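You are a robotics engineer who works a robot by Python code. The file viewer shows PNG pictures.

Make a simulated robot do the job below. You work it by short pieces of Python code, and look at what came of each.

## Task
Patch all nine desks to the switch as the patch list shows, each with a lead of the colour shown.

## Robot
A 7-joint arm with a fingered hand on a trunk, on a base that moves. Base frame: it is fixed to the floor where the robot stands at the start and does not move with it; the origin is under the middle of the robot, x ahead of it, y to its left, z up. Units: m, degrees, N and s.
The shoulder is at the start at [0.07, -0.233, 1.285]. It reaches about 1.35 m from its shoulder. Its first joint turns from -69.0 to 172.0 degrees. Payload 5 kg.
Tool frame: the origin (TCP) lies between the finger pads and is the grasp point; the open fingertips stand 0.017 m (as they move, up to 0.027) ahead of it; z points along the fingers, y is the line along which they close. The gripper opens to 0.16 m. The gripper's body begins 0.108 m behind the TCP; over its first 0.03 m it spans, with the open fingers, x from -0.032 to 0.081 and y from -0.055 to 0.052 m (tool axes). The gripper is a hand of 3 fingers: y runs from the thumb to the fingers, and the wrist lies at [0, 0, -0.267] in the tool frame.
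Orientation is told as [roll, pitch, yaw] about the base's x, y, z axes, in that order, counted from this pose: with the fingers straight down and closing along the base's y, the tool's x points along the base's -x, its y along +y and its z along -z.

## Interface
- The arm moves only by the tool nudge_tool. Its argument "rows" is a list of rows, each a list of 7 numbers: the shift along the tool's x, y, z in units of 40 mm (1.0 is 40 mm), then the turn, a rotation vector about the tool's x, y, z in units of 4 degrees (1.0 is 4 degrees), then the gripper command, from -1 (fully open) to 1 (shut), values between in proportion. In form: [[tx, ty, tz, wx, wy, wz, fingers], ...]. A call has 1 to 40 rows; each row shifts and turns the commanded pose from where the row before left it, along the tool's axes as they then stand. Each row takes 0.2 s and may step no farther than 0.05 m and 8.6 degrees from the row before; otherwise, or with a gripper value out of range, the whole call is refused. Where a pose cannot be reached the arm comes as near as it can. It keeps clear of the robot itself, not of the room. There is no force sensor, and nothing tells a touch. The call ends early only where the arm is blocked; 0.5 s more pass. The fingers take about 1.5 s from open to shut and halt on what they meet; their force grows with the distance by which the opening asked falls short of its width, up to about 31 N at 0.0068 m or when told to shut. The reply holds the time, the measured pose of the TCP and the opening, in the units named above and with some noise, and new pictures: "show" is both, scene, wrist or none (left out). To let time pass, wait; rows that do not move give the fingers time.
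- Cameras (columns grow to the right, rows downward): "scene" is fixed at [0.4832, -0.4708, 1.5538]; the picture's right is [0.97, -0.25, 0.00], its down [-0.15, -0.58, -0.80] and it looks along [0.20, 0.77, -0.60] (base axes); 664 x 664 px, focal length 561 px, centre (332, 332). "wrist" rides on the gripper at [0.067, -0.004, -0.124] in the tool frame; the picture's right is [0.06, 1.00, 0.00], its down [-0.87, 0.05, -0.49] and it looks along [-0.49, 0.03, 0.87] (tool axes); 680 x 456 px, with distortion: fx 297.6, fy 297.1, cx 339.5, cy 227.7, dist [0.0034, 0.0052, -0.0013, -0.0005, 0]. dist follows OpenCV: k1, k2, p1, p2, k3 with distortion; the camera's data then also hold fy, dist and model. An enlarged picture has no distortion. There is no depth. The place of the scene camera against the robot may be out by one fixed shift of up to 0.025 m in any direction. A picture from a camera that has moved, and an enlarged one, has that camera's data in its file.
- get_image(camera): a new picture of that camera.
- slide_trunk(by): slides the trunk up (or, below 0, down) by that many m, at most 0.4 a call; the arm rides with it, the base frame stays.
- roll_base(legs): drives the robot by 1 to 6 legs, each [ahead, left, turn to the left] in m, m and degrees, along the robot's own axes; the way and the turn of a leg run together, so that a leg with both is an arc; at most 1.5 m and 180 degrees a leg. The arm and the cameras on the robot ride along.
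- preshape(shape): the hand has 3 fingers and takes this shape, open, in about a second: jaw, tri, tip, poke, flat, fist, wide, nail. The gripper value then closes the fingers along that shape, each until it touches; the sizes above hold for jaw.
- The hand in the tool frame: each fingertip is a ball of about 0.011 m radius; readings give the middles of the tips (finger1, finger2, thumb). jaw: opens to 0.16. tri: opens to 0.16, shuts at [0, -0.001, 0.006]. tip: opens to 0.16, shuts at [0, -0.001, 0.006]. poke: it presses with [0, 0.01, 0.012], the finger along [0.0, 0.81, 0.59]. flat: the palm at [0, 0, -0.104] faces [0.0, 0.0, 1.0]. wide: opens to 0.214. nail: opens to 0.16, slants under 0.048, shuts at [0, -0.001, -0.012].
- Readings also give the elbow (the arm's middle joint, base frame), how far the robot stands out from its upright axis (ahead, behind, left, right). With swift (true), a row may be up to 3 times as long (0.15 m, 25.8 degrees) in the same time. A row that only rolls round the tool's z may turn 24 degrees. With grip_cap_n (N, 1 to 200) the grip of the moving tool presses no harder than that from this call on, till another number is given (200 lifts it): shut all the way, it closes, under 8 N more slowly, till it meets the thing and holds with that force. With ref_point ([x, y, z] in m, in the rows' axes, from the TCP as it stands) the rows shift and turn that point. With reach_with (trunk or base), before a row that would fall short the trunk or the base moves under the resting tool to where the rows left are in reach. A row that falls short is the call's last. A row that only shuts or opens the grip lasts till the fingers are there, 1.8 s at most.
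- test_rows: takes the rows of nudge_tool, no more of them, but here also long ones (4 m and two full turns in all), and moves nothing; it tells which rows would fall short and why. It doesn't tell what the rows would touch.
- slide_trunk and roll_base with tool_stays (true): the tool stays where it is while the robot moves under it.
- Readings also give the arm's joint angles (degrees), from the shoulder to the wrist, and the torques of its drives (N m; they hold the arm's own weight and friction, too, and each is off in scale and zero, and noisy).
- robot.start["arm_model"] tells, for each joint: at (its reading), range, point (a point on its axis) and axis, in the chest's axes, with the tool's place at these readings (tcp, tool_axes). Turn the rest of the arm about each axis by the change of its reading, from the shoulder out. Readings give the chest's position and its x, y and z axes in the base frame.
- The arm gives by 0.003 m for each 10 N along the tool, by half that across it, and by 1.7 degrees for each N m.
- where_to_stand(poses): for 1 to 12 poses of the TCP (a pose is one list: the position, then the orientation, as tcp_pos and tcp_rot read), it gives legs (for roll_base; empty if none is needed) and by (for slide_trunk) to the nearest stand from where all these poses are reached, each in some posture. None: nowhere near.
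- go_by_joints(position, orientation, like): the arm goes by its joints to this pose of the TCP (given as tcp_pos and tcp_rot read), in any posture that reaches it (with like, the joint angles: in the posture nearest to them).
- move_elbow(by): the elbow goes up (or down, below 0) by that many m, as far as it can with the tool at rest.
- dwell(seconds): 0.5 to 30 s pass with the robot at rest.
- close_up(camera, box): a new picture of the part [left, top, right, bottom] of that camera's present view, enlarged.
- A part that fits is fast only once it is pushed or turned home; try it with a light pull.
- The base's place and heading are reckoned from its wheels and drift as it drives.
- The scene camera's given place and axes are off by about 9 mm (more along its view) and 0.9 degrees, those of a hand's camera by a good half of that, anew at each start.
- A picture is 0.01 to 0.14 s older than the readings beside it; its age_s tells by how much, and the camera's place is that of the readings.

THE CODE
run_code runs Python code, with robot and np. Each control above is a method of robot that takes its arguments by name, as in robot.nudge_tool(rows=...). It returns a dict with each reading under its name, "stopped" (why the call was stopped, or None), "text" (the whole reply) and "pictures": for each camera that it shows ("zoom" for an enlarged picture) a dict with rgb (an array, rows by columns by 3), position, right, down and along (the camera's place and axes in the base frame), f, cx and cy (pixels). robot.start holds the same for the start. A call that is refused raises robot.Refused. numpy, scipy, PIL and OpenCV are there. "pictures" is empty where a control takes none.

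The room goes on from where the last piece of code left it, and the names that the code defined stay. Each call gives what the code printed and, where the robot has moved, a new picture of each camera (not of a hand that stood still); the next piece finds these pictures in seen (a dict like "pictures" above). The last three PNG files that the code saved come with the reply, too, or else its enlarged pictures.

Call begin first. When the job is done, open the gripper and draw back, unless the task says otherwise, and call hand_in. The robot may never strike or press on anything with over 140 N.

Request:
begin()

```text
The code runs in /workdir/runs/start0.
time: 0.0
tcp_pos: [0.2747, 0.3948, 1.1758]
tcp_rot: [-0.1, 0.1, 0.0]
finger_gap: 0.1599
shape: jaw
fingertips: [[0.0152, 0.0895, 0.0075], [-0.015, 0.0902, 0.0072], [-0.0004, -0.0916, 0.0057]]
joint angles: [121.0, -23.5, -74.7, 105.5, -83.7, 27.5, 134.3]
joint torques: [45.78, 19.73, 16.52, -5.93, -0.08, 0.1, 0.01]
elbow: [0.4948, 0.0256, 1.5502]
trunk travel left (down, up): [-0.675, 0.265]
robot x, y, heading: [-0.0014, 0.0042, -0.1]
stands out: [0.6, 0.28, 0.497, 0.323]
chest position: [0.0042, 0.0, 1.2852]
chest axes: [[1.0, 0.0, -0.0031], [0.0, 1.0, -0.0006], [0.0031, 0.0006, 1.0]]
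at 0 s; pictures: scene, wrist
```

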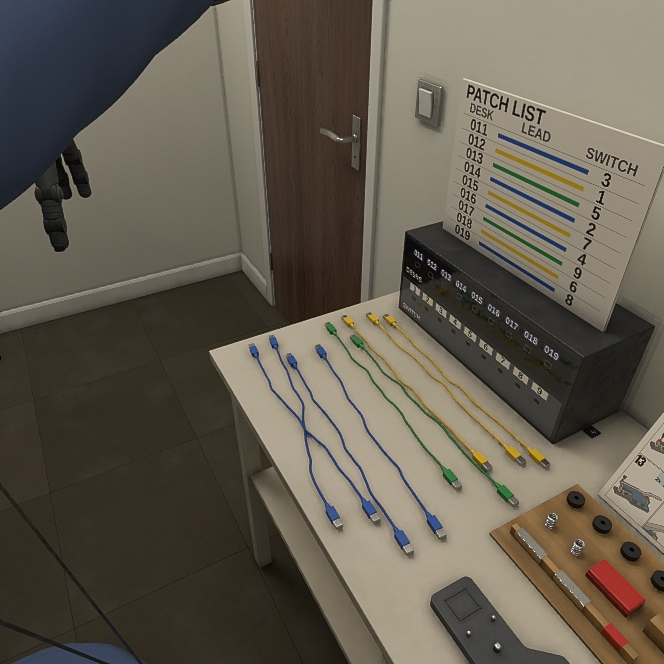

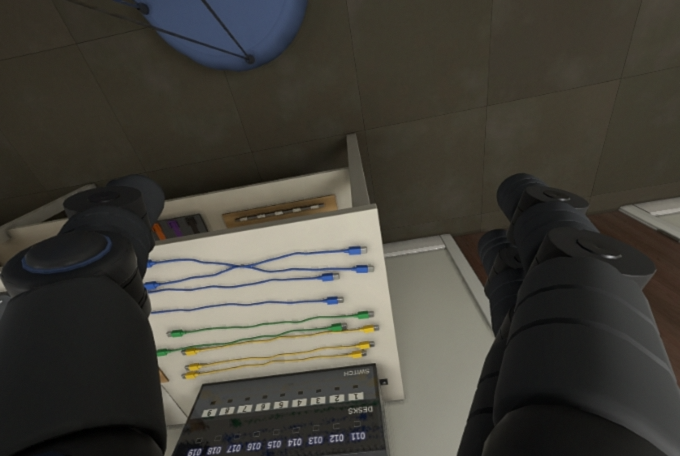

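```python
import numpy as np, cv2
from PIL import Image
print(robot.start.keys())
print(robot.start['arm_model'])
for k,p in robot.start['pictures'].items():
    print(k,{a:b for a,b in p.items() if a!='rgb'})
def save(name,rgb): Image.fromarray(rgb).save(name)
r=robot.close_up(camera='scene',box=[430,70,664,340]); save('a.png',r['pictures']['zoom']['rgb']); print({a:b for a,b in r['pictures']['zoom'].items() if a!='rgb'})
r=robot.close_up(camera='scene',box=[390,230,590,450]); save('b.png',r['pictures']['zoom']['rgb'])
r=robot.close_up(camera='scene',box=[230,290,570,580]); save('c.png',r['pictures']['zoom']['rgb'])
print(r['text'])
import time
```

```text
dict_keys(['stopped', 'text', 'time', 'tcp_pos', 'tcp_rot', 'finger_gap', 'shape', 'fingertips', 'joint angles', 'joint torques', 'elbow', 'trunk travel left (down, up)', 'robot x, y, heading', 'stands out', 'chest position', 'chest axes', 'pictures', 'arm_model'])
{'at': [121.0, -23.46, -74.71, 105.45, -83.69, 27.49, 134.29], 'range': [[-66.0, 170.0], [-23.0, 147.0], [-147.0, 147.0], [2.0, 144.0], [-84.0, 84.0], [-115.0, 115.0], [-172.0, 172.0]], 'point': [[0.066, -0.146, 0.0007], [0.066, -0.2339, 0.0006], [0.1982, -0.1669, 0.0807], [0.4892, 0.0228, 0.2685], [0.2342, 0.363, 0.2435], [0.2658, 0.3934, 0.1601], [0.266, 0.3935, 0.1051]], 'axis': [[0.0, -1.0, -0.0006], [0.5177, 0.0005, -0.8555], [0.7848, 0.3978, 0.4752], [-0.4096, -0.2424, 0.8795], [0.6326, 0.6192, 0.4653], [-0.6983, 0.7158, -0.003], [0.005, 0.0007, -1.0]], 'slides': [False, False, False, False, False, False, False], 'tcp': [0.2671, 0.3936, -0.1066], 'tool_axes': [[-1.0, -0.0002, -0.005], [-0.0002, 1.0, 0.0007], [0.005, 0.0007, -1.0]]}
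scene {'position': array([ 0.4832, -0.4708,  1.5538]), 'right': array([ 0.9694, -0.2455,  0.    ]), 'down': array([-0.1478, -0.5836, -0.7985]), 'along': array([ 0.196 ,  0.7741, -0.602 ]), 'f': 561.3, 'cx': 332.0, 'cy': 332.0, 'age_s': 0.075}
wrist {'position': array([0.2074, 0.3912, 1.3002]), 'right': array([-0.0617,  0.998 , -0.0021]), 'down': array([0.8699, 0.0549, 0.4901]), 'along': array([ 0.4893,  0.0284, -0.8716]), 'f': 297.6, 'cx': 339.5, 'cy': 227.7, 'fy': 297.1, 'dist': array([ 0.0034,  0.0052, -0.0013, -0.0005,  0.    ]), 'model': 'radial', 'age_s': 0.045}
{'position': array([ 0.4832, -0.4708,  1.5538]), 'right': array([ 0.9694, -0.2455,  0.    ]), 'down': array([-0.1478, -0.5836, -0.7985]), 'along': array([ 0.196 ,  0.7741, -0.602 ]), 'f': 1380.5, 'cx': -152.5, 'cy': 644.3, 'age_s': 0.075}
1.95 times; it has an f, cx and cy of its own
at 0 s; pictures: a.png, b.png, c.png
```

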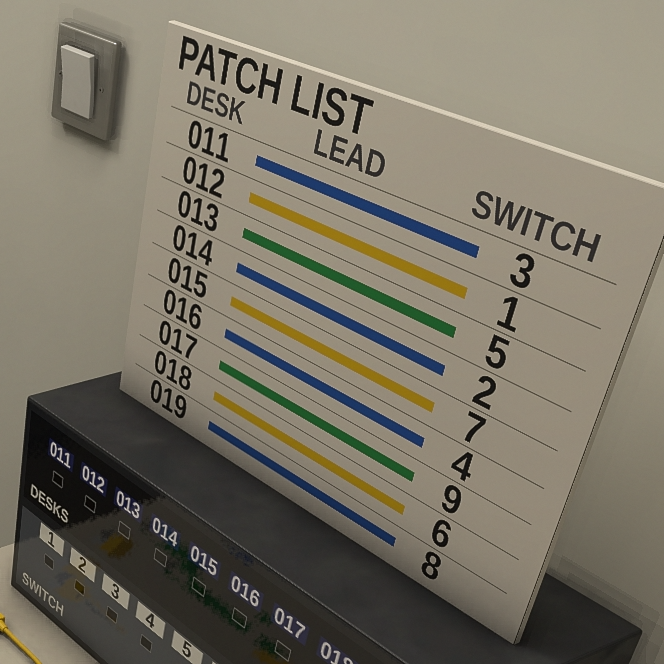

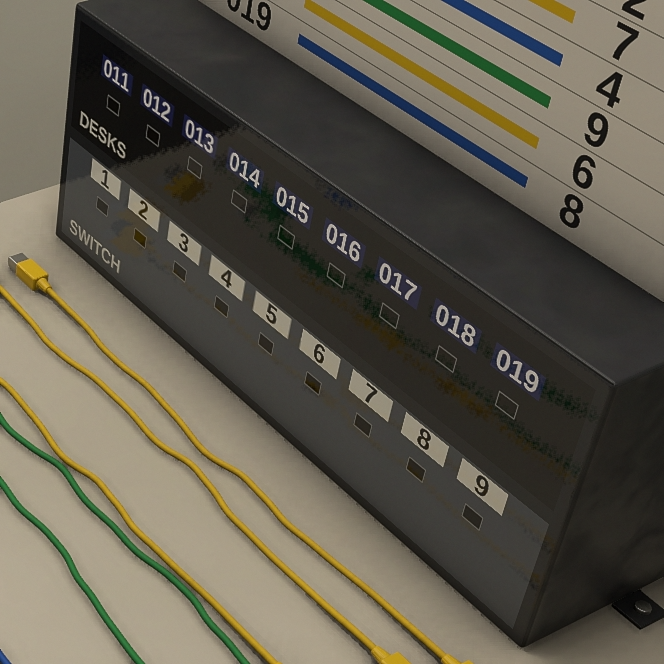

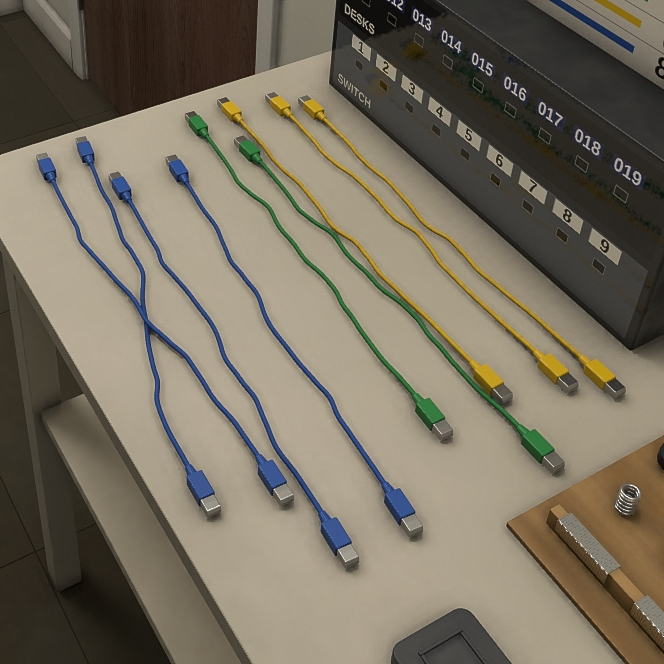

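```python
r=robot.close_up(camera='scene',box=[315,470,425,580]); save('a.png',r['pictures']['zoom']['rgb'])
r=robot.close_up(camera='scene',box=[430,410,560,540]); save('b.png',r['pictures']['zoom']['rgb'])
r=robot.close_up(camera='scene',box=[480,320,580,420]); save('c.png',r['pictures']['zoom']['rgb'])
```

```text
at 0 s; pictures: a.png, b.png, c.png
```

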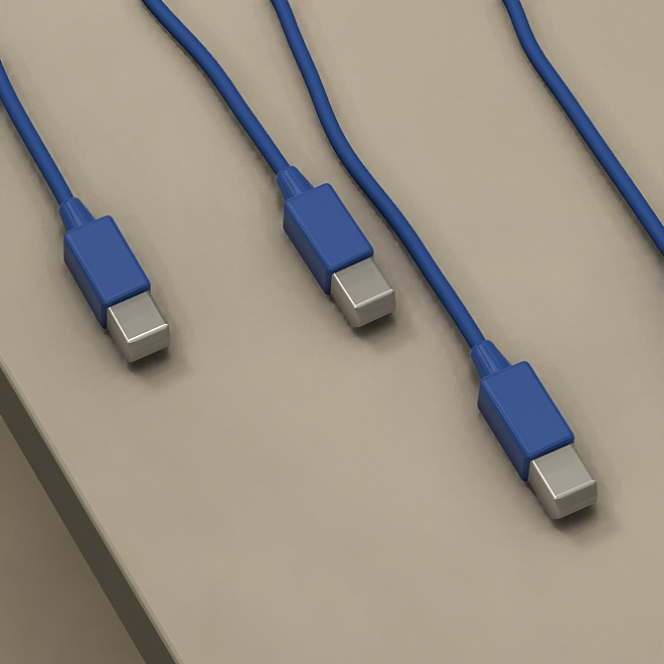

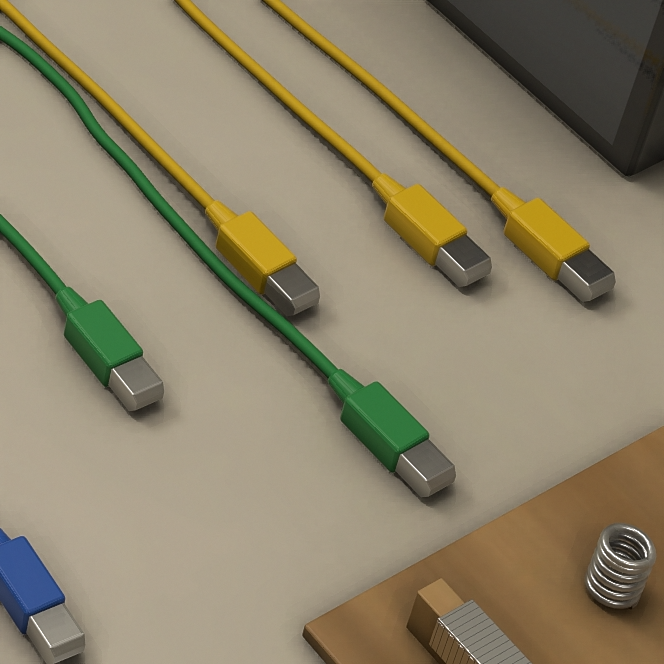

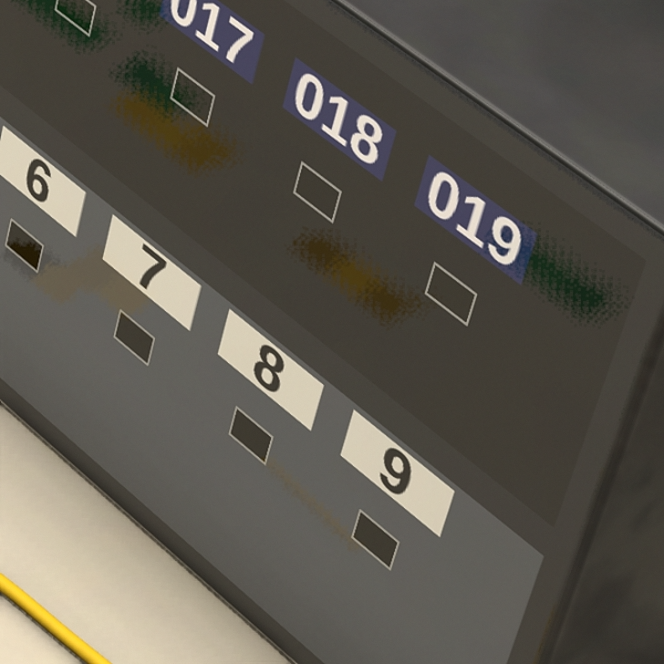

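```python
from scipy.spatial.transform import Rotation as Rot
from scipy.optimize import least_squares
np.set_printoptions(precision=4,suppress=True,linewidth=160)
def camR(p):
    M=np.array([p['right'],p['down'],p['along']],float).T
    U,_,Vt=np.linalg.svd(M); return U@Vt
def ray(p,u,v):
    if 'dist' in p and p.get('dist') is not None:
        K=np.array([[p['f'],0,p['cx']],[0,p.get('fy',p['f']),p['cy']],[0,0,1]])
        xy=cv2.undistortPoints(np.array([[[u,v]]],float),K,np.array(p['dist'],float))[0,0]
    else: xy=np.array([(u-p['cx'])/p['f'],(v-p['cy'])/p.get('fy',p['f'])])
    d=camR(p)@np.array([xy[0],xy[1],1.]); return np.array(p['position'],float),d/np.linalg.norm(d)
def tri(rays):
    A=np.zeros((3,3));b=np.zeros(3)
    for o,d in rays:
        M=np.eye(3)-np.outer(d,d);A+=M;b+=M@o
    x=np.linalg.solve(A,b); return x,[np.linalg.norm(np.cross(x-o,d)) for o,d in rays]
def onz(p,u,v,z):
    o,d=ray(p,u,v); return o+d*(z-o[2])/d[2]
S0=robot.start['pictures']['scene'];W0=robot.start['pictures']['wrist']
for n,s,w in [('corner',(209,350),(377,205)),('blue1',(254,351),(365,268)),('blue2',(274,342),(355,250)),('blue3',(293,360),(328,277)),('blue4',(322,351),(333,300)),('green',(331,329),(363,314)),('y',(391,321),(357,354)),('yfar',(539,458),(191,375)),('boxbl',(399,309),(374,364)),('1',(415,288),(355,397)),('9',(541,392),(209,412)),('011',(418,255),(358,437))]:
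    print(n,tri([ray(S0,*s),ray(W0,*w)]))
r=robot.close_up(camera='wrist',box=[140,190,420,456]); save('a.png',r['pictures']['zoom']['rgb'])
print({a:b for a,b in r['pictures']['zoom'].items() if a!='rgb'},r['pictures']['zoom']['rgb'].shape)
```

```text
corner (array([0.4467, 0.4785, 0.8075]), [np.float64(0.014016892728425245), np.float64(0.014016892728425387)])
blue1 (array([0.5557, 0.4589, 0.8204]), [np.float64(0.009164008270481484), np.float64(0.009164008270481598)])
blue2 (array([0.5692, 0.4535, 0.8065]), [np.float64(0.03167837572043846), np.float64(0.03167837572043831)])
blue3 (array([0.6131, 0.395 , 0.8139]), [np.float64(0.01191797007596724), np.float64(0.011917970075967324)])
blue4 (array([0.6776, 0.4089, 0.8131]), [np.float64(0.012026686644799866), np.float64(0.012026686644799993)])
green (array([0.7155, 0.4792, 0.8124]), [np.float64(0.011382985797078023), np.float64(0.011382985797078018)])
y (array([0.8548, 0.478 , 0.8107]), [np.float64(0.010386467454422723), np.float64(0.010386467454422602)])
yfar (array([0.9669, 0.0459, 0.8104]), [np.float64(0.01056464395308658), np.float64(0.010564643953086547)])
boxbl (array([0.892 , 0.5251, 0.8075]), [np.float64(0.008321058454287608), np.float64(0.008321058454287458)])
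1 (array([0.9032, 0.4737, 0.8922]), [np.float64(0.010662067608227258), np.float64(0.01066206760822697)])
9 (array([0.9948, 0.1183, 0.8884]), [np.float64(0.010825429484462313), np.float64(0.010825429484462435)])
011 (array([0.9044, 0.4757, 0.9743]), [np.float64(0.008021399020852079), np.float64(0.008021399020852344)])
{'position': array([0.2074, 0.3912, 1.3002]), 'right': array([-0.0617,  0.998 , -0.0021]), 'down': array([0.8699, 0.0549, 0.4901]), 'along': array([ 0.4893,  0.0284, -0.8716]), 'f': 509.3, 'cx': 441.1, 'cy': 64.5, 'age_s': 0.045} (455, 680, 3)
at 0 s; pictures: a.png
```

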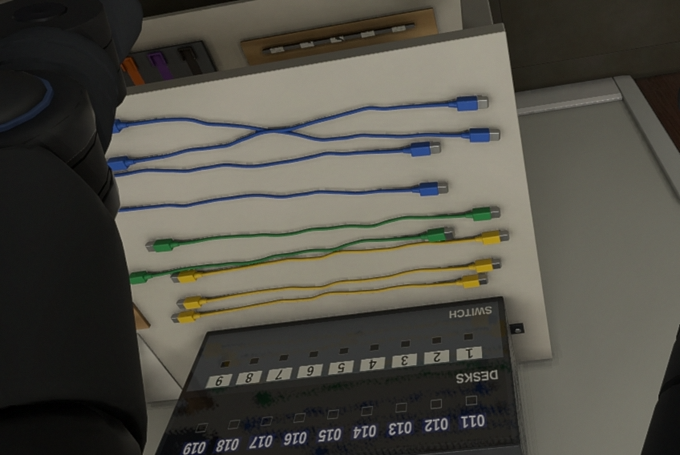

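```python
lib=r'''
import numpy as np, cv2, time, pickle
from PIL import Image, ImageDraw
from scipy.spatial.transform import Rotation as Rot
from scipy.optimize import least_squares
R0=np.diag([-1.,1,-1])
def rpy2R(rpy): return Rot.from_euler('xyz',rpy,degrees=True).as_matrix()@R0
def R2rpy(R): return Rot.from_matrix(R@R0.T).as_euler('xyz',degrees=True)
def Rz(a): return Rot.from_euler('z',a,degrees=True).as_matrix()
def Ry(a): return Rot.from_euler('y',a,degrees=True).as_matrix()
def Rx(a): return Rot.from_euler('x',a,degrees=True).as_matrix()
def rv(v): return Rot.from_rotvec(v).as_matrix()
def lg(R): return Rot.from_matrix(R).as_rotvec()
AM=robot.start['arm_model']
_q0=np.array(AM['at']);_P=np.array(AM['point']);_A=np.array(AM['axis']);_A/=np.linalg.norm(_A,axis=1)[:,None]
QR=np.array(AM['range'])
_T0=np.array(AM['tcp']);_R0=Rot.from_matrix(np.array(AM['tool_axes']).T).as_matrix()
def fk(q,full=False):
    R=np.eye(3);t=np.zeros(3);pts=[];axs=[]
    for i in range(7):
        pts.append(R@_P[i]+t);axs.append(R@_A[i])
        Ri=rv(_A[i]*np.radians(q[i]-_q0[i]));ti=_P[i]-Ri@_P[i]
        t=R@ti+t;R=R@Ri
    if full: return R@_T0+t,R@_R0,np.array(pts),np.array(axs)
    return R@_T0+t,R@_R0
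'''
exec(lib)
rs=[robot.dwell(seconds=0.5) for i in range(12)]
for k in ['tcp_pos','tcp_rot','joint angles','finger_gap','robot x, y, heading','chest position']:
    a=np.array([r[k] for r in rs]);print(k,a.mean(0),a.std(0))
print(rs[-1]['text'])
for i in range(5):
    r=robot.get_image(camera='wrist');p=r['pictures']['wrist'];print(p['position'],p['along'],p['right'])
print(r['text'],r.keys())
print(fk(np.zeros(7),True))
```

```text
tcp_pos [0.2747 0.3947 1.1758] [0. 0. 0.]
tcp_rot [-0.2  0.1  0. ] [0. 0. 0.]
joint angles [121.     -23.4917 -74.7    105.4    -83.7     27.5083 134.2917] [0.     0.0276 0.     0.     0.     0.0276 0.0276]
finger_gap 0.15989999999999996 2.7755575615628914e-17
robot x, y, heading [-0.0014  0.0042 -0.1   ] [0. 0. 0.]
chest position [0.0042 0.     1.2852] [0. 0. 0.]
time: 6.1
tcp_pos: [0.2747, 0.3947, 1.1758]
tcp_rot: [-0.2, 0.1, 0.0]
finger_gap: 0.1599
shape: jaw
fingertips: [[0.0152, 0.0895, 0.0075], [-0.015, 0.0902, 0.0072], [-0.0004, -0.0916, 0.0057]]
joint angles: [121.0, -23.5, -74.7, 105.4, -83.7, 27.5, 134.3]
joint torques: [45.7, 19.39, 16.03, -5.68, 0.11, 0.07, 0.08]
elbow: [0.4948, 0.0256, 1.5502]
trunk travel left (down, up): [-0.675, 0.265]
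robot x, y, heading: [-0.0014, 0.0042, -0.1]
stands out: [0.6, 0.28, 0.497, 0.323]
chest position: [0.0042, 0.0, 1.2852]
chest axes: [[1.0, 0.0, -0.0031], [0.0, 1.0, -0.0005], [0.0031, 0.0005, 1.0]]
[0.2075 0.3912 1.3003] [ 0.4884  0.0279 -0.8722] [-0.0618  0.998  -0.0026]
[0.2075 0.3912 1.3003] [ 0.4884  0.0279 -0.8722] [-0.0618  0.998  -0.0026]
[0.2075 0.3912 1.3003] [ 0.4884  0.0279 -0.8722] [-0.0618  0.998  -0.0026]
[0.2075 0.3912 1.3003] [ 0.4884  0.0279 -0.8722] [-0.0618  0.998  -0.0026]
[0.2075 0.3912 1.3003] [ 0.4884  0.0279 -0.8722] [-0.0618  0.998  -0.0026]
taken dict_keys(['stopped', 'text', 'taken', 'pictures'])
(array([ 0.0702, -0.2331, -1.346 ]), array([[-0.0002,  1.    ,  0.0033],
       [ 1.    ,  0.0002,  0.0007],
       [ 0.0007,  0.0033, -1.    ]]), array([[ 0.066 , -0.146 ,  0.0007],
       [ 0.066 , -0.2339,  0.0007],
       [ 0.0665, -0.2338, -0.1678],
       [ 0.1054, -0.2336, -0.5608],
       [ 0.0691, -0.2333, -0.9851],
       [ 0.0694, -0.2332, -1.0793],
       [ 0.0696, -0.2332, -1.1343]]), array([[ 0.    , -1.    , -0.0006],
       [-1.    , -0.    , -0.0031],
       [ 0.0032,  0.0006, -1.    ],
       [ 0.    , -1.    , -0.0006],
       [-1.    , -0.0001, -0.0032],
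       [-0.    , -1.    , -0.0007],
       [ 0.0033,  0.0007, -1.    ]]))
at 6 s; pictures: scene, wrist
```

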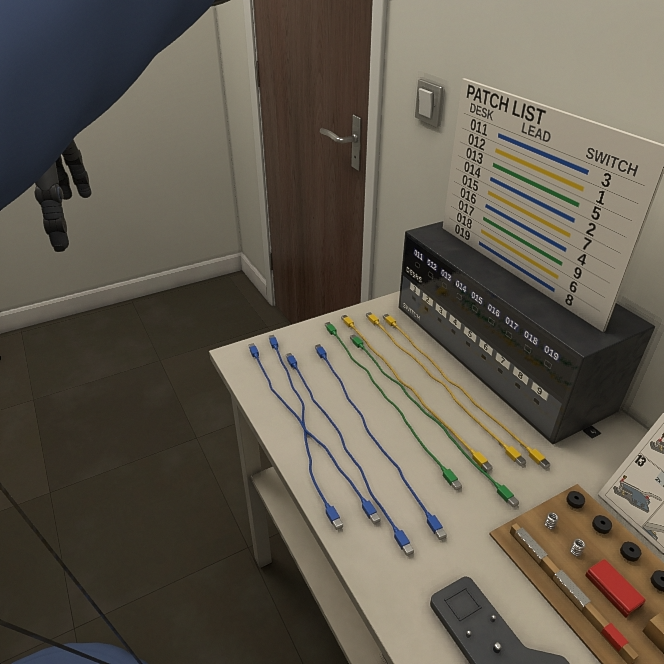

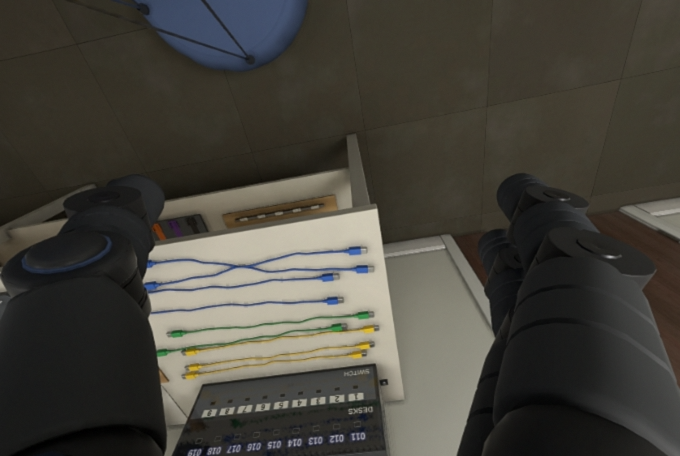

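```python
lib2=r'''
class ST: pass
st=ST(); st.g=-1.; st.r=None; st.cp=None; st.cR=None
def upd(r):
    if 'tcp_pos' in r: st.r=r
    return r
def cur(): return np.array(st.r['tcp_pos'],float),rpy2R(st.r['tcp_rot'])
def sync(): st.cp,st.cR=cur()
def mkrows(p0,Ra,p1,Rb,g,step=0.04,astep=7.,ease=True):
    w=lg(Ra.T@Rb);d=p1-p0
    n=max(1,int(np.ceil(max(np.linalg.norm(d)/step,np.degrees(np.linalg.norm(w))/astep)-1e-9)))
    s=np.linspace(0,1,n+1)
    if ease and n>=3:
        inc=np.r_[0.5,np.ones(n-1),0.5]; s=np.r_[0,np.cumsum(inc)]/inc.sum()
    rows=[]
    for a,b in zip(s[:-1],s[1:]):
        R=Ra@rv(w*a)
        rows.append([float(x) for x in np.r_[R.T@d*(b-a)/0.04,np.degrees(w)*(b-a)/4,g]])
    return rows
def send(rows,**kw):
    for i in range(0,len(rows),40):
        r=upd(robot.nudge_tool(rows=rows[i:i+40],**kw))
        if r['stopped']:
            print('STOPPED:',r['stopped']); sync(); raise RuntimeError('stopped: '+r['text'])
    return r
def go(p=None,R=None,g=None,step=0.04,astep=7.,**kw):
    if p is None: p=st.cp
    if R is None: R=st.cR
    if g is not None: st.g=g
    p=np.array(p,float)
    rows=mkrows(st.cp,st.cR,p,R,st.g,step,astep)
    r=send(rows,**kw); st.cp=p.copy(); st.cR=R.copy()
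    return r
def err():
    p,R=cur(); return (p-st.cp)*1000,np.degrees(lg(R@st.cR.T))
def stat():
    r=st.r;e=err();print('t',r['time'],'pos',r['tcp_pos'],'rot',r['tcp_rot'],'gap',r['finger_gap'],'err',e[0].round(1),e[1].round(2),'q',r['joint angles'],'chest',r['chest position'])
def grip(g,**kw):
    st.g=g; return send([[0,0,0,0,0,0,g]],**kw)
def pic(cam): return robot.get_image(camera=cam)['pictures'][cam]
def zoom(cam,box): return robot.close_up(camera=cam,box=[int(round(b)) for b in box])['pictures']['zoom']
def proj(p,X):
    X=np.atleast_2d(X);c=(X-p['position'])@camR(p);x=c[:,0]/c[:,2];y=c[:,1]/c[:,2]
    if p.get('dist') is not None:
        k1,k2,p1,p2,k3=p['dist'];r2=x*x+y*y;k=1+k1*r2+k2*r2*r2+k3*r2**3
        x,y=x*k+2*p1*x*y+p2*(r2+2*x*x),y*k+p1*(r2+2*y*y)+2*p2*x*y
    return np.c_[x*p['f']+p['cx'],y*p.get('fy',p['f'])+p['cy']]
def zoomat(cam,X,half,p=None):
    p=p or pic(cam);u,v=proj(p,X)[0];H,W=p['rgb'].shape[:2];hx=half*W/H
    u=np.clip(u,hx,W-hx);v=np.clip(v,half,H-half)
    return zoom(cam,[u-hx,v-half,u+hx,v+half])
'''
exec(lib2)
upd(rs[-1]);sync()
rows=mkrows(st.cp,st.cR,np.array([0.6,0.1,1.08]),rpy2R([0,0,0]),-1)
print(robot.test_rows(rows=rows)['text'])
go([0.6,0.1,1.08],rpy2R([0,0,0]));stat()
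```

```text
every row is in reach
fingertips at the last pose, as now bent (base frame): [[0.584, 0.19, 1.073], [0.614, 0.19, 1.073], [0.599, 0.008, 1.074]]
t 9.8 pos [0.5995, 0.0998, 1.0816] rot [0.2, 0.0, 0.1] gap 0.16 err [-0.5 -0.2  1.6] [0.2 0.  0.1] q [122.4, 11.6, -107.5, 115.0, -66.8, 24.0, 103.5] chest [0.0056, -0.0031, 1.2841]
at 10 s; pictures: scene, wrist
```

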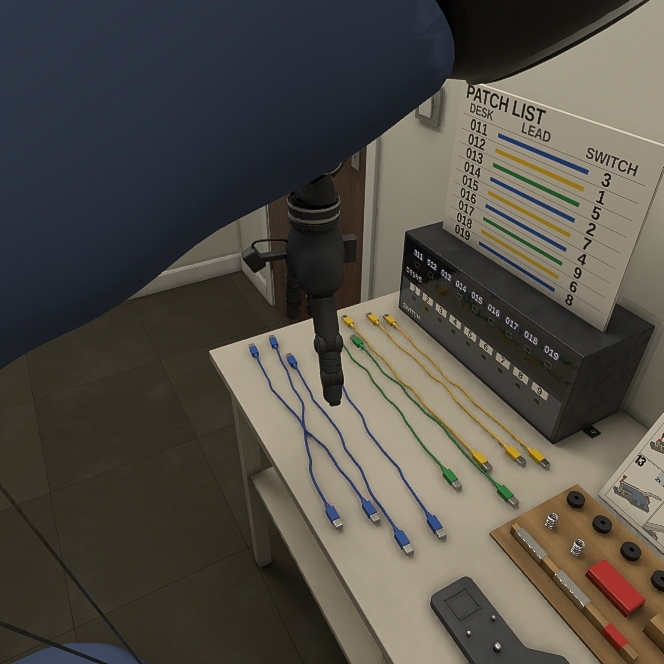

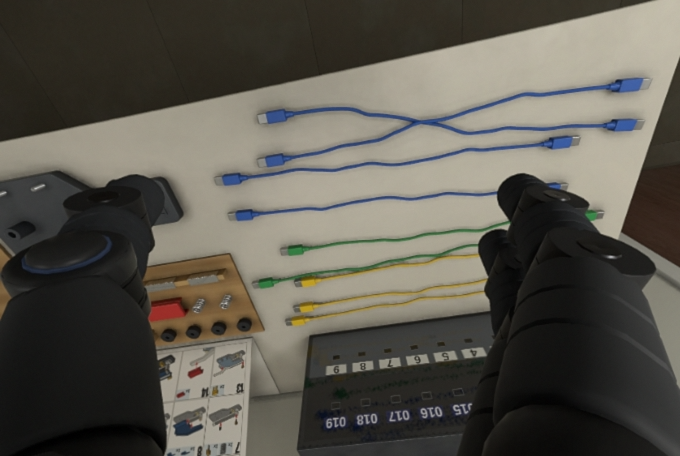

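```python
go([0.6,0.1,1.05],rpy2R([0,0,77]));stat()
ims=[];wims=[]
for sh in ['jaw','tri','tip','nail']:
    r=upd(robot.preshape(shape=sh));print(sh,'open',r['finger_gap'],r['fingertips'])
    r=grip(0.8);print(sh,r['finger_gap'],r['fingertips'])
    z=zoomat('scene',st.cp+[0,0,0.06],70);ims.append(z['rgb'])
    wims.append(pic('wrist')['rgb'])
save('a.png',np.vstack([np.hstack(ims[:2]),np.hstack(ims[2:])]))
save('b.png',np.vstack([np.hstack(wims[:2]),np.hstack(wims[2:])]))
```

```text
t 12.6 pos [0.5991, 0.1, 1.0489] rot [0.0, -0.3, 77.2] gap 0.16 err [-0.9  0.  -1.1] [ 0.29 -0.07  0.2 ] q [125.4, 9.2, -115.0, 116.0, -57.9, 23.2, 28.7] chest [0.0056, -0.0032, 1.2844]
jaw open 0.16 [[0.0148, 0.0899, 0.0057], [-0.0142, 0.0892, 0.006], [-0.0004, -0.0916, 0.0057]]
jaw 0.0129 [[0.0153, 0.0063, 0.0023], [-0.0152, 0.0073, 0.0019], [-0.0001, -0.0069, -0.001]]
tri open 0.1586 [[0.0148, 0.0876, 0.0076], [-0.0153, 0.087, 0.007], [-0.0007, -0.0898, 0.0057]]
tri 0.0136 [[0.0145, 0.0148, 0.0058], [-0.0147, 0.0149, 0.007], [-0.0001, -0.0174, 0.0047]]
tip open 0.1497 [[0.0152, 0.0861, 0.0071], [-0.0145, 0.0866, 0.0074], [-0.0008, -0.0886, 0.0056]]
tip 0.0157 [[0.0148, 0.0191, 0.0055], [-0.0148, 0.018, 0.0066], [0.0005, -0.0208, 0.0039]]
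nail open 0.1597 [[0.0155, 0.0883, 0.0071], [-0.0153, 0.0885, 0.0068], [0.0003, -0.0888, 0.0057]]
nail 0.0162 [[0.0148, 0.0167, -0.012], [-0.0152, 0.0168, -0.0129], [-0.0007, -0.0199, -0.0145]]
at 29 s; pictures: scene, wrist, a.png, b.png
```

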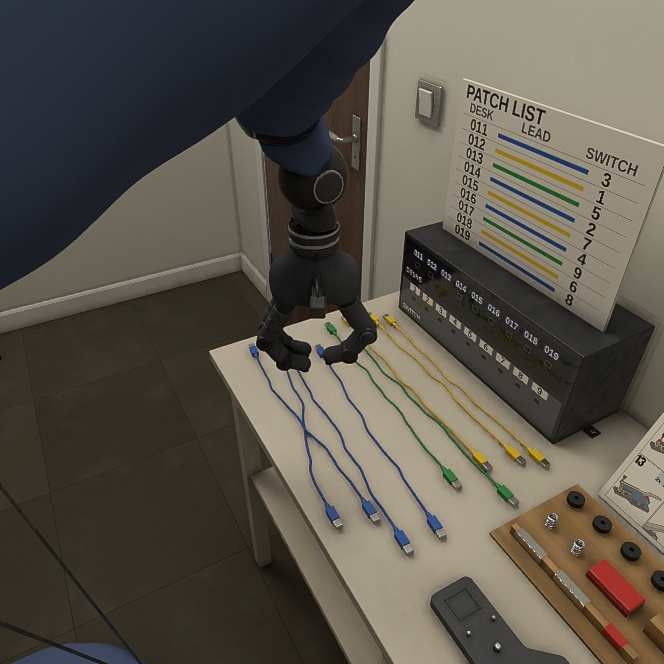

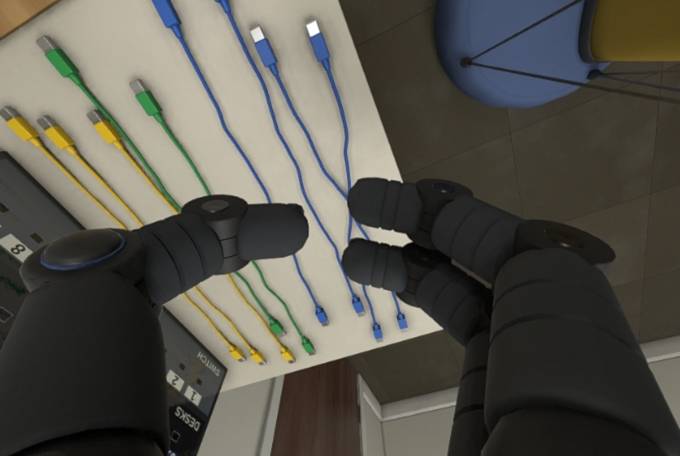

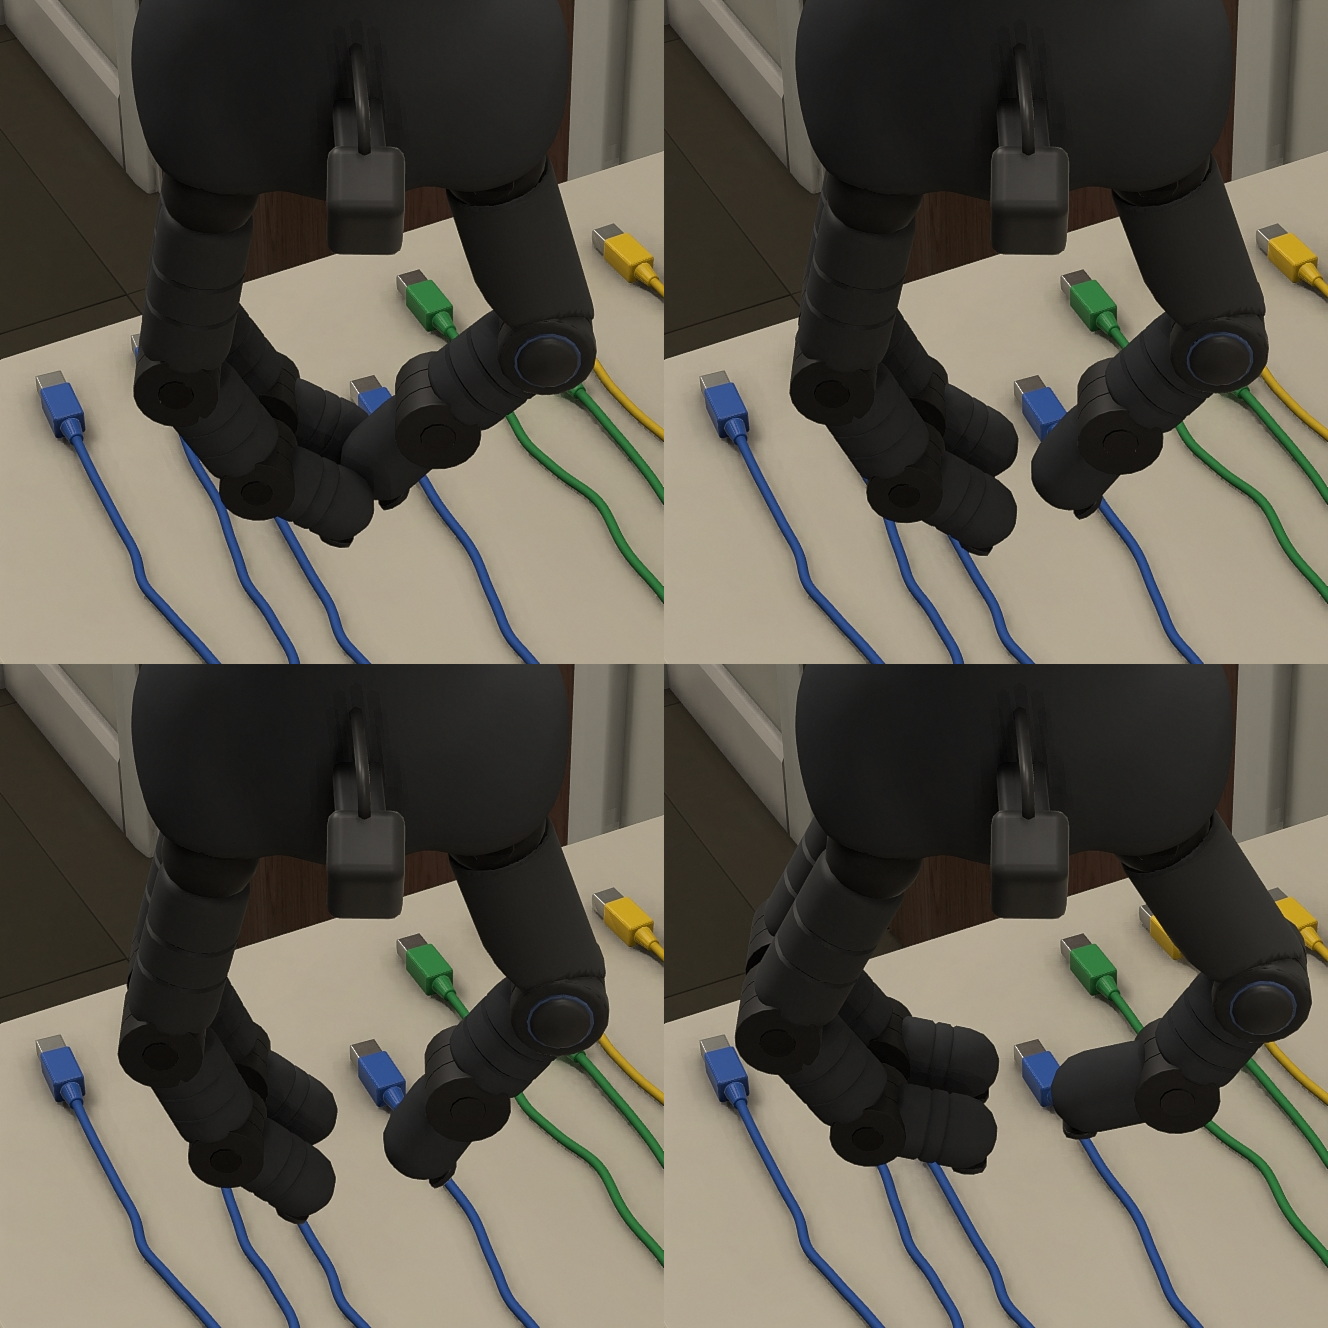

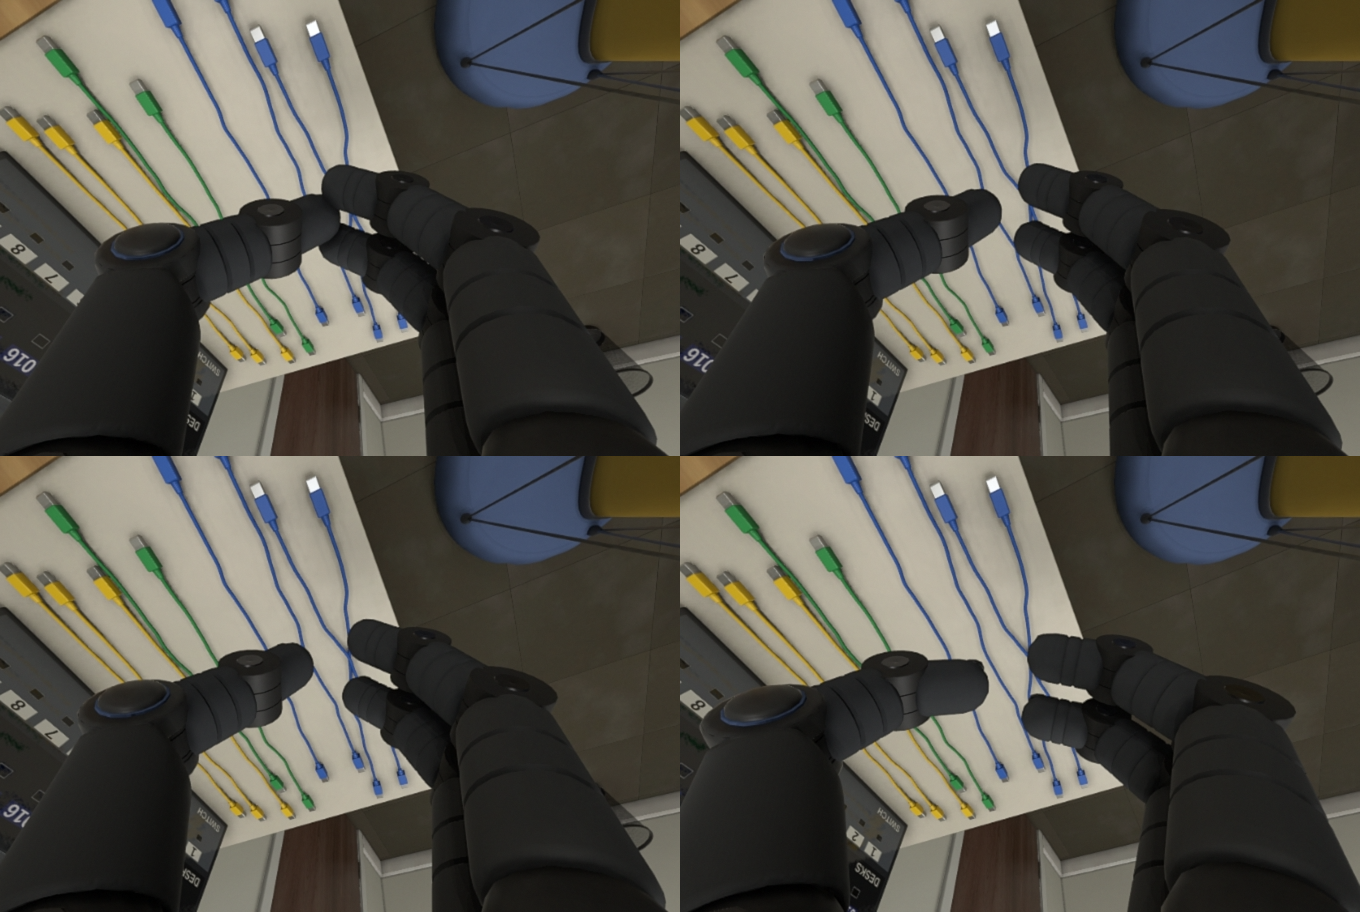

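```python
r=upd(robot.preshape(shape='jaw'));st.g=-1
psi=14.4
nin=np.array([np.cos(np.radians(psi)),np.sin(np.radians(psi)),0]);ul=np.array([-nin[1],nin[0],0])
O=np.array([0.949,0.296,0.80])
def PF(u,n,z): return O+u*ul-n*nin+np.array([0,0,z])
def ikm(p,R,chest,hd,seeds):
    pc=Rz(-hd)@(p-chest);Rc=Rz(-hd)@R;best=None
    mid=QR.mean(1);half=(QR[:,1]-QR[:,0])/2
    for s in seeds:
        def f(q):
            a,B=fk(q);return np.r_[(a-pc)*100,lg(B@Rc.T)*30,0.3*((q-mid)/half)**4]
        o=least_squares(f,s,bounds=(QR[:,0],QR[:,1]),max_nfev=40)
        e=np.linalg.norm(o.fun[:6]);m=np.minimum(o.x-QR[:,0],QR[:,1]-o.x).min()
        if best is None or (e<0.1,m)>(best[0]<0.1,best[1]): best=(e,m,o.x)
    return best
poses=[(PF(u,0.03,z),rpy2R([0,-10,psi])) for u in(-.18,.18) for z in (0.06,0.145)]
poses+=[(PF(0.21,n,0.01),rpy2R([0,-10,psi+90])) for n in (0.05,0.36)]+[(PF(-0.25,n,0.01),rpy2R([0,-10,psi-90])) for n in (0.05,0.36)]
for (u,n) in [(0.1,0.85),(0.25,0.85),(0.0,0.85)]:
    ch=PF(u,n,0);ch[2]=1.285
    print(u,n,ch)
    for p,R in poses:
        e,m,q=ikm(p,R,ch,psi,[np.array([100,20,-90,90,-40,30,80.])]);print('  ',round(e,2),round(m),q.round(0))
print(robot.where_to_stand(poses=[list(map(float,np.r_[p,R2rpy(R)])) for p,R in poses])['text'])
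print(st.r['stands out'])
```

```text
0.1 0.85 [0.1008 0.1815 1.285 ]
   0.0 19 [ 101.   42. -116.  100.  -65.   -3.   56.]
   0.0 17 [ 110.   42. -119.  102.  -67.    3.   58.]
   0.0 21 [ 101.    9. -117.   89.  -63.    2.   81.]
   0.0 21 [ 109.    9. -118.   92.  -63.    9.   83.]
   0.0 24 [  93.   12. -111.   85.  -60.    8.  -16.]
   0.0 20 [  95.   13. -113.  124.  -60.  -11.   17.]
   0.0 13 [ 101.   38. -124.   92.  -71.    2.  143.]
   0.01 4 [ 105.   52. -130.  135.  -73.  -14.  168.]
0.25 0.85 [0.0635 0.3268 1.285 ]
   0.0 18 [ 100.   54. -114.   96.  -66.   -2.   41.]
   0.0 15 [ 110.   53. -119.   98.  -69.    3.   43.]
   0.0 20 [ 102.   23. -117.   97.  -64.   -2.   73.]
   0.0 20 [ 110.   23. -119.   99.  -64.    5.   75.]
   0.0 23 [  94.   26. -112.   92.  -61.    7.  -23.]
   0.0 11 [  93.   32. -114.  133.  -62.  -13.    6.]
   0.0 13 [ 100.   48. -123.   87.  -71.    0.  129.]
   0.01 6 [ 105.   73. -127.  129.  -78.  -16.  144.]
0.0 0.85 [0.1257 0.0846 1.285 ]
   0.0 20 [ 101.   34. -117.  100.  -64.   -3.   65.]
   0.0 19 [ 110.   33. -119.  102.  -65.    4.   67.]
   0.0 20 [ 101.   -1. -116.   81.  -64.    5.   83.]
   0.0 20 [ 108.   -1. -117.   83.  -64.   11.   85.]
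   0.0 23 [  93.    2. -111.   77.  -61.   10.  -13.]
   0.0 24 [  95.    3. -111.  116.  -60.   -8.   21.]
   0.0 13 [ 101.   30. -123.   93.  -71.    3.  151.]
   2.86 0 [  88.   48. -107.  133.  -84.  -13.  172.]
legs: [[0.225, 0.075, 0.0]]
by: 0.0
[0.705, 0.28, 0.28, 0.383]
at 30 s; pictures: scene, wrist
```

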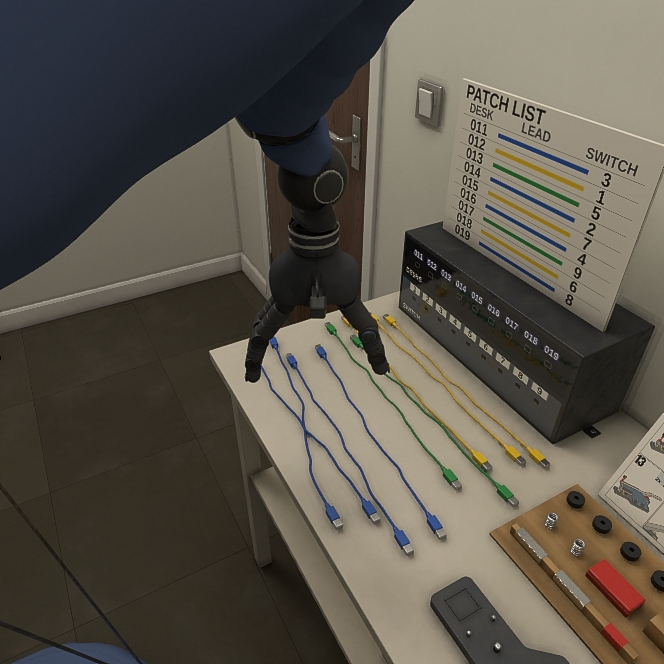

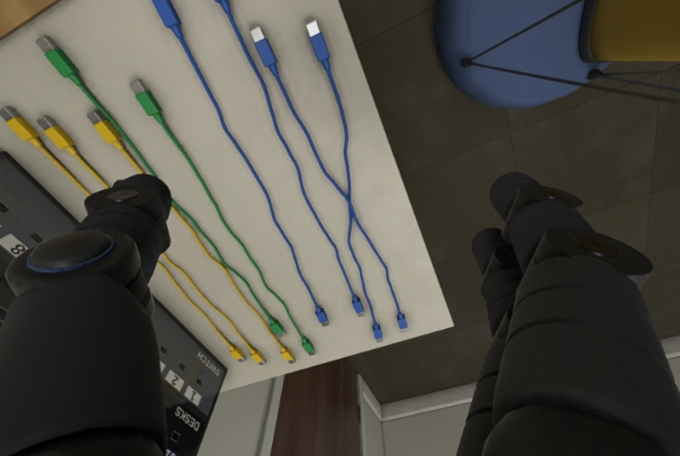

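```python
go([0.6,0.2,1.1],rpy2R([0,0,14.4]));stat()
r=upd(robot.slide_trunk(by=0.15,tool_stays=True));print(r['stopped']);stat()
r=upd(robot.roll_base(legs=[[0.08,0.25,0],[0,0,14.4]],tool_stays=True));print(r['text']);sync()
print({a:b for a,b in r['pictures']['scene'].items() if a!='rgb'})
```

```text
t 32.4 pos [0.6001, 0.1999, 1.1007] rot [0.3, 0.0, 14.3] gap 0.1587 err [ 0.1 -0.1  0.7] [ 0.29  0.07 -0.1 ] q [123.1, 2.1, -105.4, 106.2, -66.6, 27.6, 91.1] chest [0.005, -0.0012, 1.2833]
None
t 35.2 pos [0.5991, 0.2, 1.1005] rot [0.3, -0.1, 14.4] gap 0.1587 err [-0.9  0.   0.5] [ 0.32 -0.02  0.  ] q [113.2, -0.5, -112.1, 107.1, -61.9, 15.6, 92.6] chest [0.0068, -0.0009, 1.4325]
time: 43.3
tcp_pos: [0.6022, 0.1982, 1.1003]
tcp_rot: [0.4, 0.0, 14.3]
finger_gap: 0.1587
shape: jaw
fingertips: [[0.0147, 0.091, 0.0073], [-0.0153, 0.0909, 0.0073], [-0.0004, -0.0916, 0.0038]]
joint angles: [120.3, 39.0, -123.1, 142.1, -63.8, 4.2, 97.4]
joint torques: [55.21, -7.37, 12.84, -0.79, -0.08, 0.19, 0.05]
elbow: [0.6806, -0.1778, 1.6466]
trunk travel left (down, up): [-0.823, 0.117]
robot x, y, heading: [0.085, 0.2494, 14.3]
stands out: [0.567, 0.28, 0.28, 0.664]
chest position: [0.0886, 0.2464, 1.4327]
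chest axes: [[0.9691, 0.2468, -0.0039], [-0.2468, 0.9691, 0.0038], [0.0047, -0.0027, 1.0]]
{'position': array([ 0.4832, -0.4708,  1.5538]), 'right': array([ 0.9694, -0.2455,  0.    ]), 'down': array([-0.1478, -0.5836, -0.7985]), 'along': array([ 0.196 ,  0.7741, -0.602 ]), 'f': 561.3, 'cx': 332.0, 'cy': 332.0, 'age_s': 0.05}
at 43 s; pictures: scene, wrist
```

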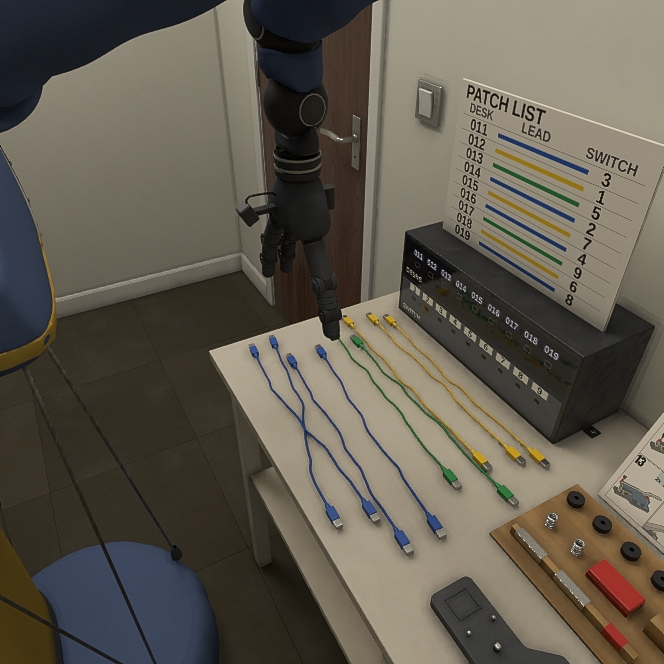

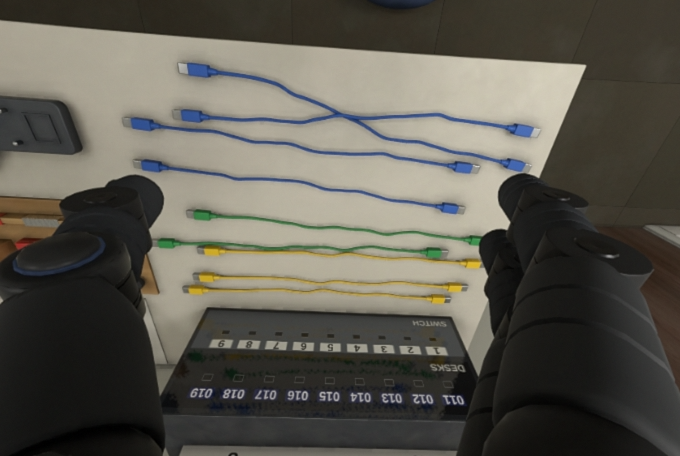

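```python
go(PF(0,0.17,0.15),rpy2R([0,-35,psi]));stat()
w=pic('wrist')
z=zoom('wrist',[170,120,510,348]);save('a.png',z['rgb'])
z=zoomat('wrist',PF(0,0,0.06),38,w);save('b.png',z['rgb']);print(z['f'],z['rgb'].shape)
z=zoomat('scene',st.cp+st.cR@[0,0,-0.1],90);save('c.png',z['rgb'])
```

```text
t 45.4 pos [0.7844, 0.2528, 0.9513] rot [0.1, -35.0, 14.3] gap 0.1587 err [ 0.1 -0.9  1.3] [ 0.08  0.02 -0.04] q [96.9, 37.1, -124.5, 129.1, -59.8, -49.3, 85.5] chest [0.0894, 0.2467, 1.4294]
1774.3 (455, 680, 3)
at 45 s; pictures: scene, wrist, a.png, b.png, c.png
```

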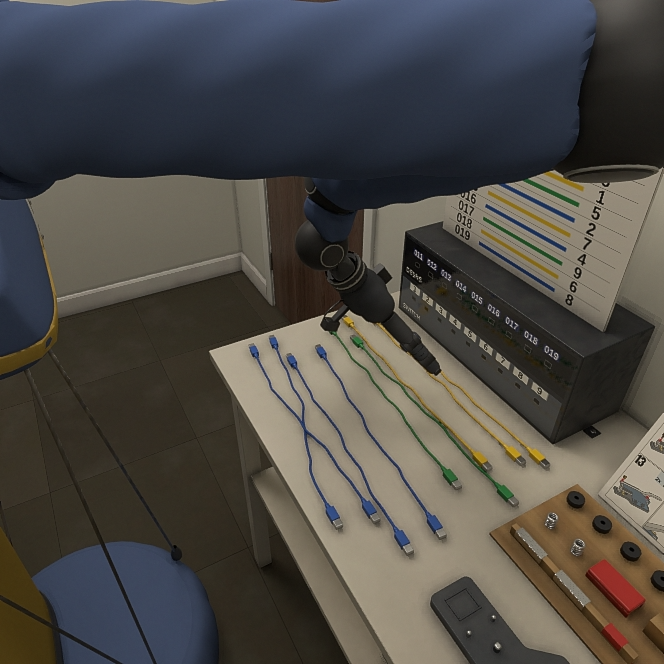

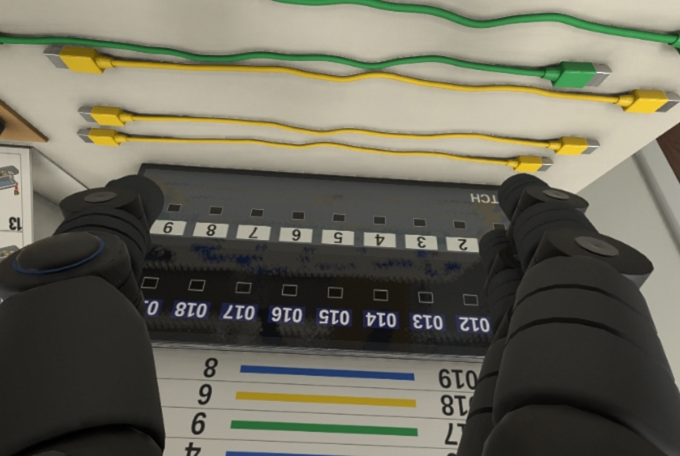

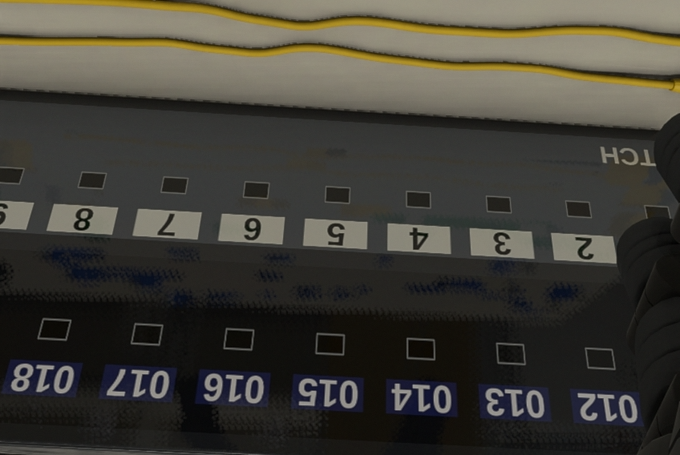

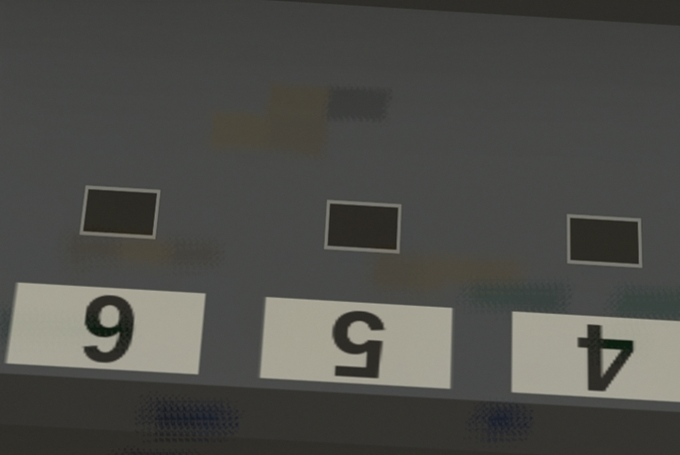

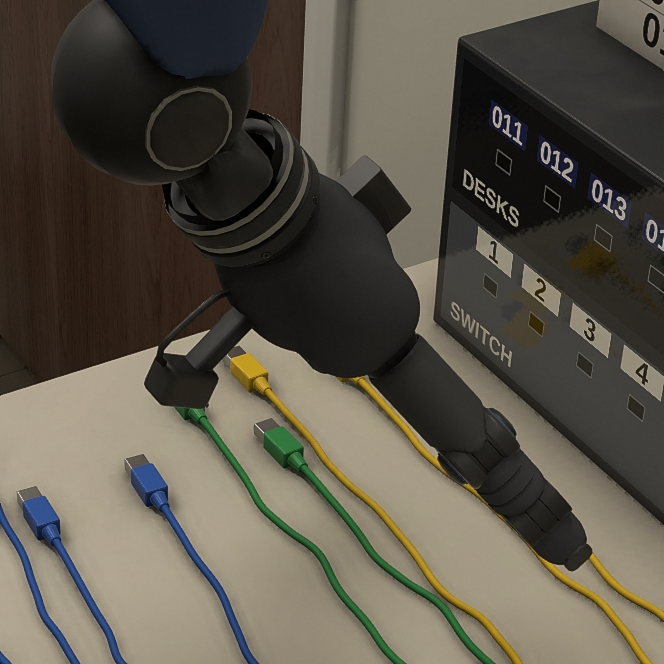

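```python
z=zoom('wrist',[170,120,510,348])
def toPF(X): d=np.asarray(X)-O; return np.array([d@ul,-d@nin,d[2]])
def onplane(p,u,v,P0,N):
    o,d=ray(p,u,v); return o+d*((P0-o)@N)/(d@N)
for uv in [(92,180),(338,195),(578,209),(54,329),(330,344),(599,359)]:
    print(toPF(onplane(z,*uv,O,nin)))
z=zoomat('wrist',PF(0,0,0.06),38,w)
for uv in [(328,201),(401,205),(399,252),(325,249)]: print(toPF(onplane(z,*uv,O,nin)))
t=time.time();z=zoomat('wrist',PF(0,0,0.06),38,w);print(time.time()-t)
```

```text
[-0.1334 -0.      0.0587]
[ 0.0047 -0.      0.0597]
[ 0.1423 -0.      0.0603]
[-0.134   0.      0.1435]
[0.0038 0.     0.1445]
[0.1412 0.     0.1456]
[-0.0024  0.      0.0546]
[0.0116 0.     0.0546]
[0.0115 0.     0.0647]
[-0.0025  0.      0.0649]
0.8380818367004395
at 45 s; pictures: 066_zoom.png, 067_zoom.png, 068_zoom.png
```

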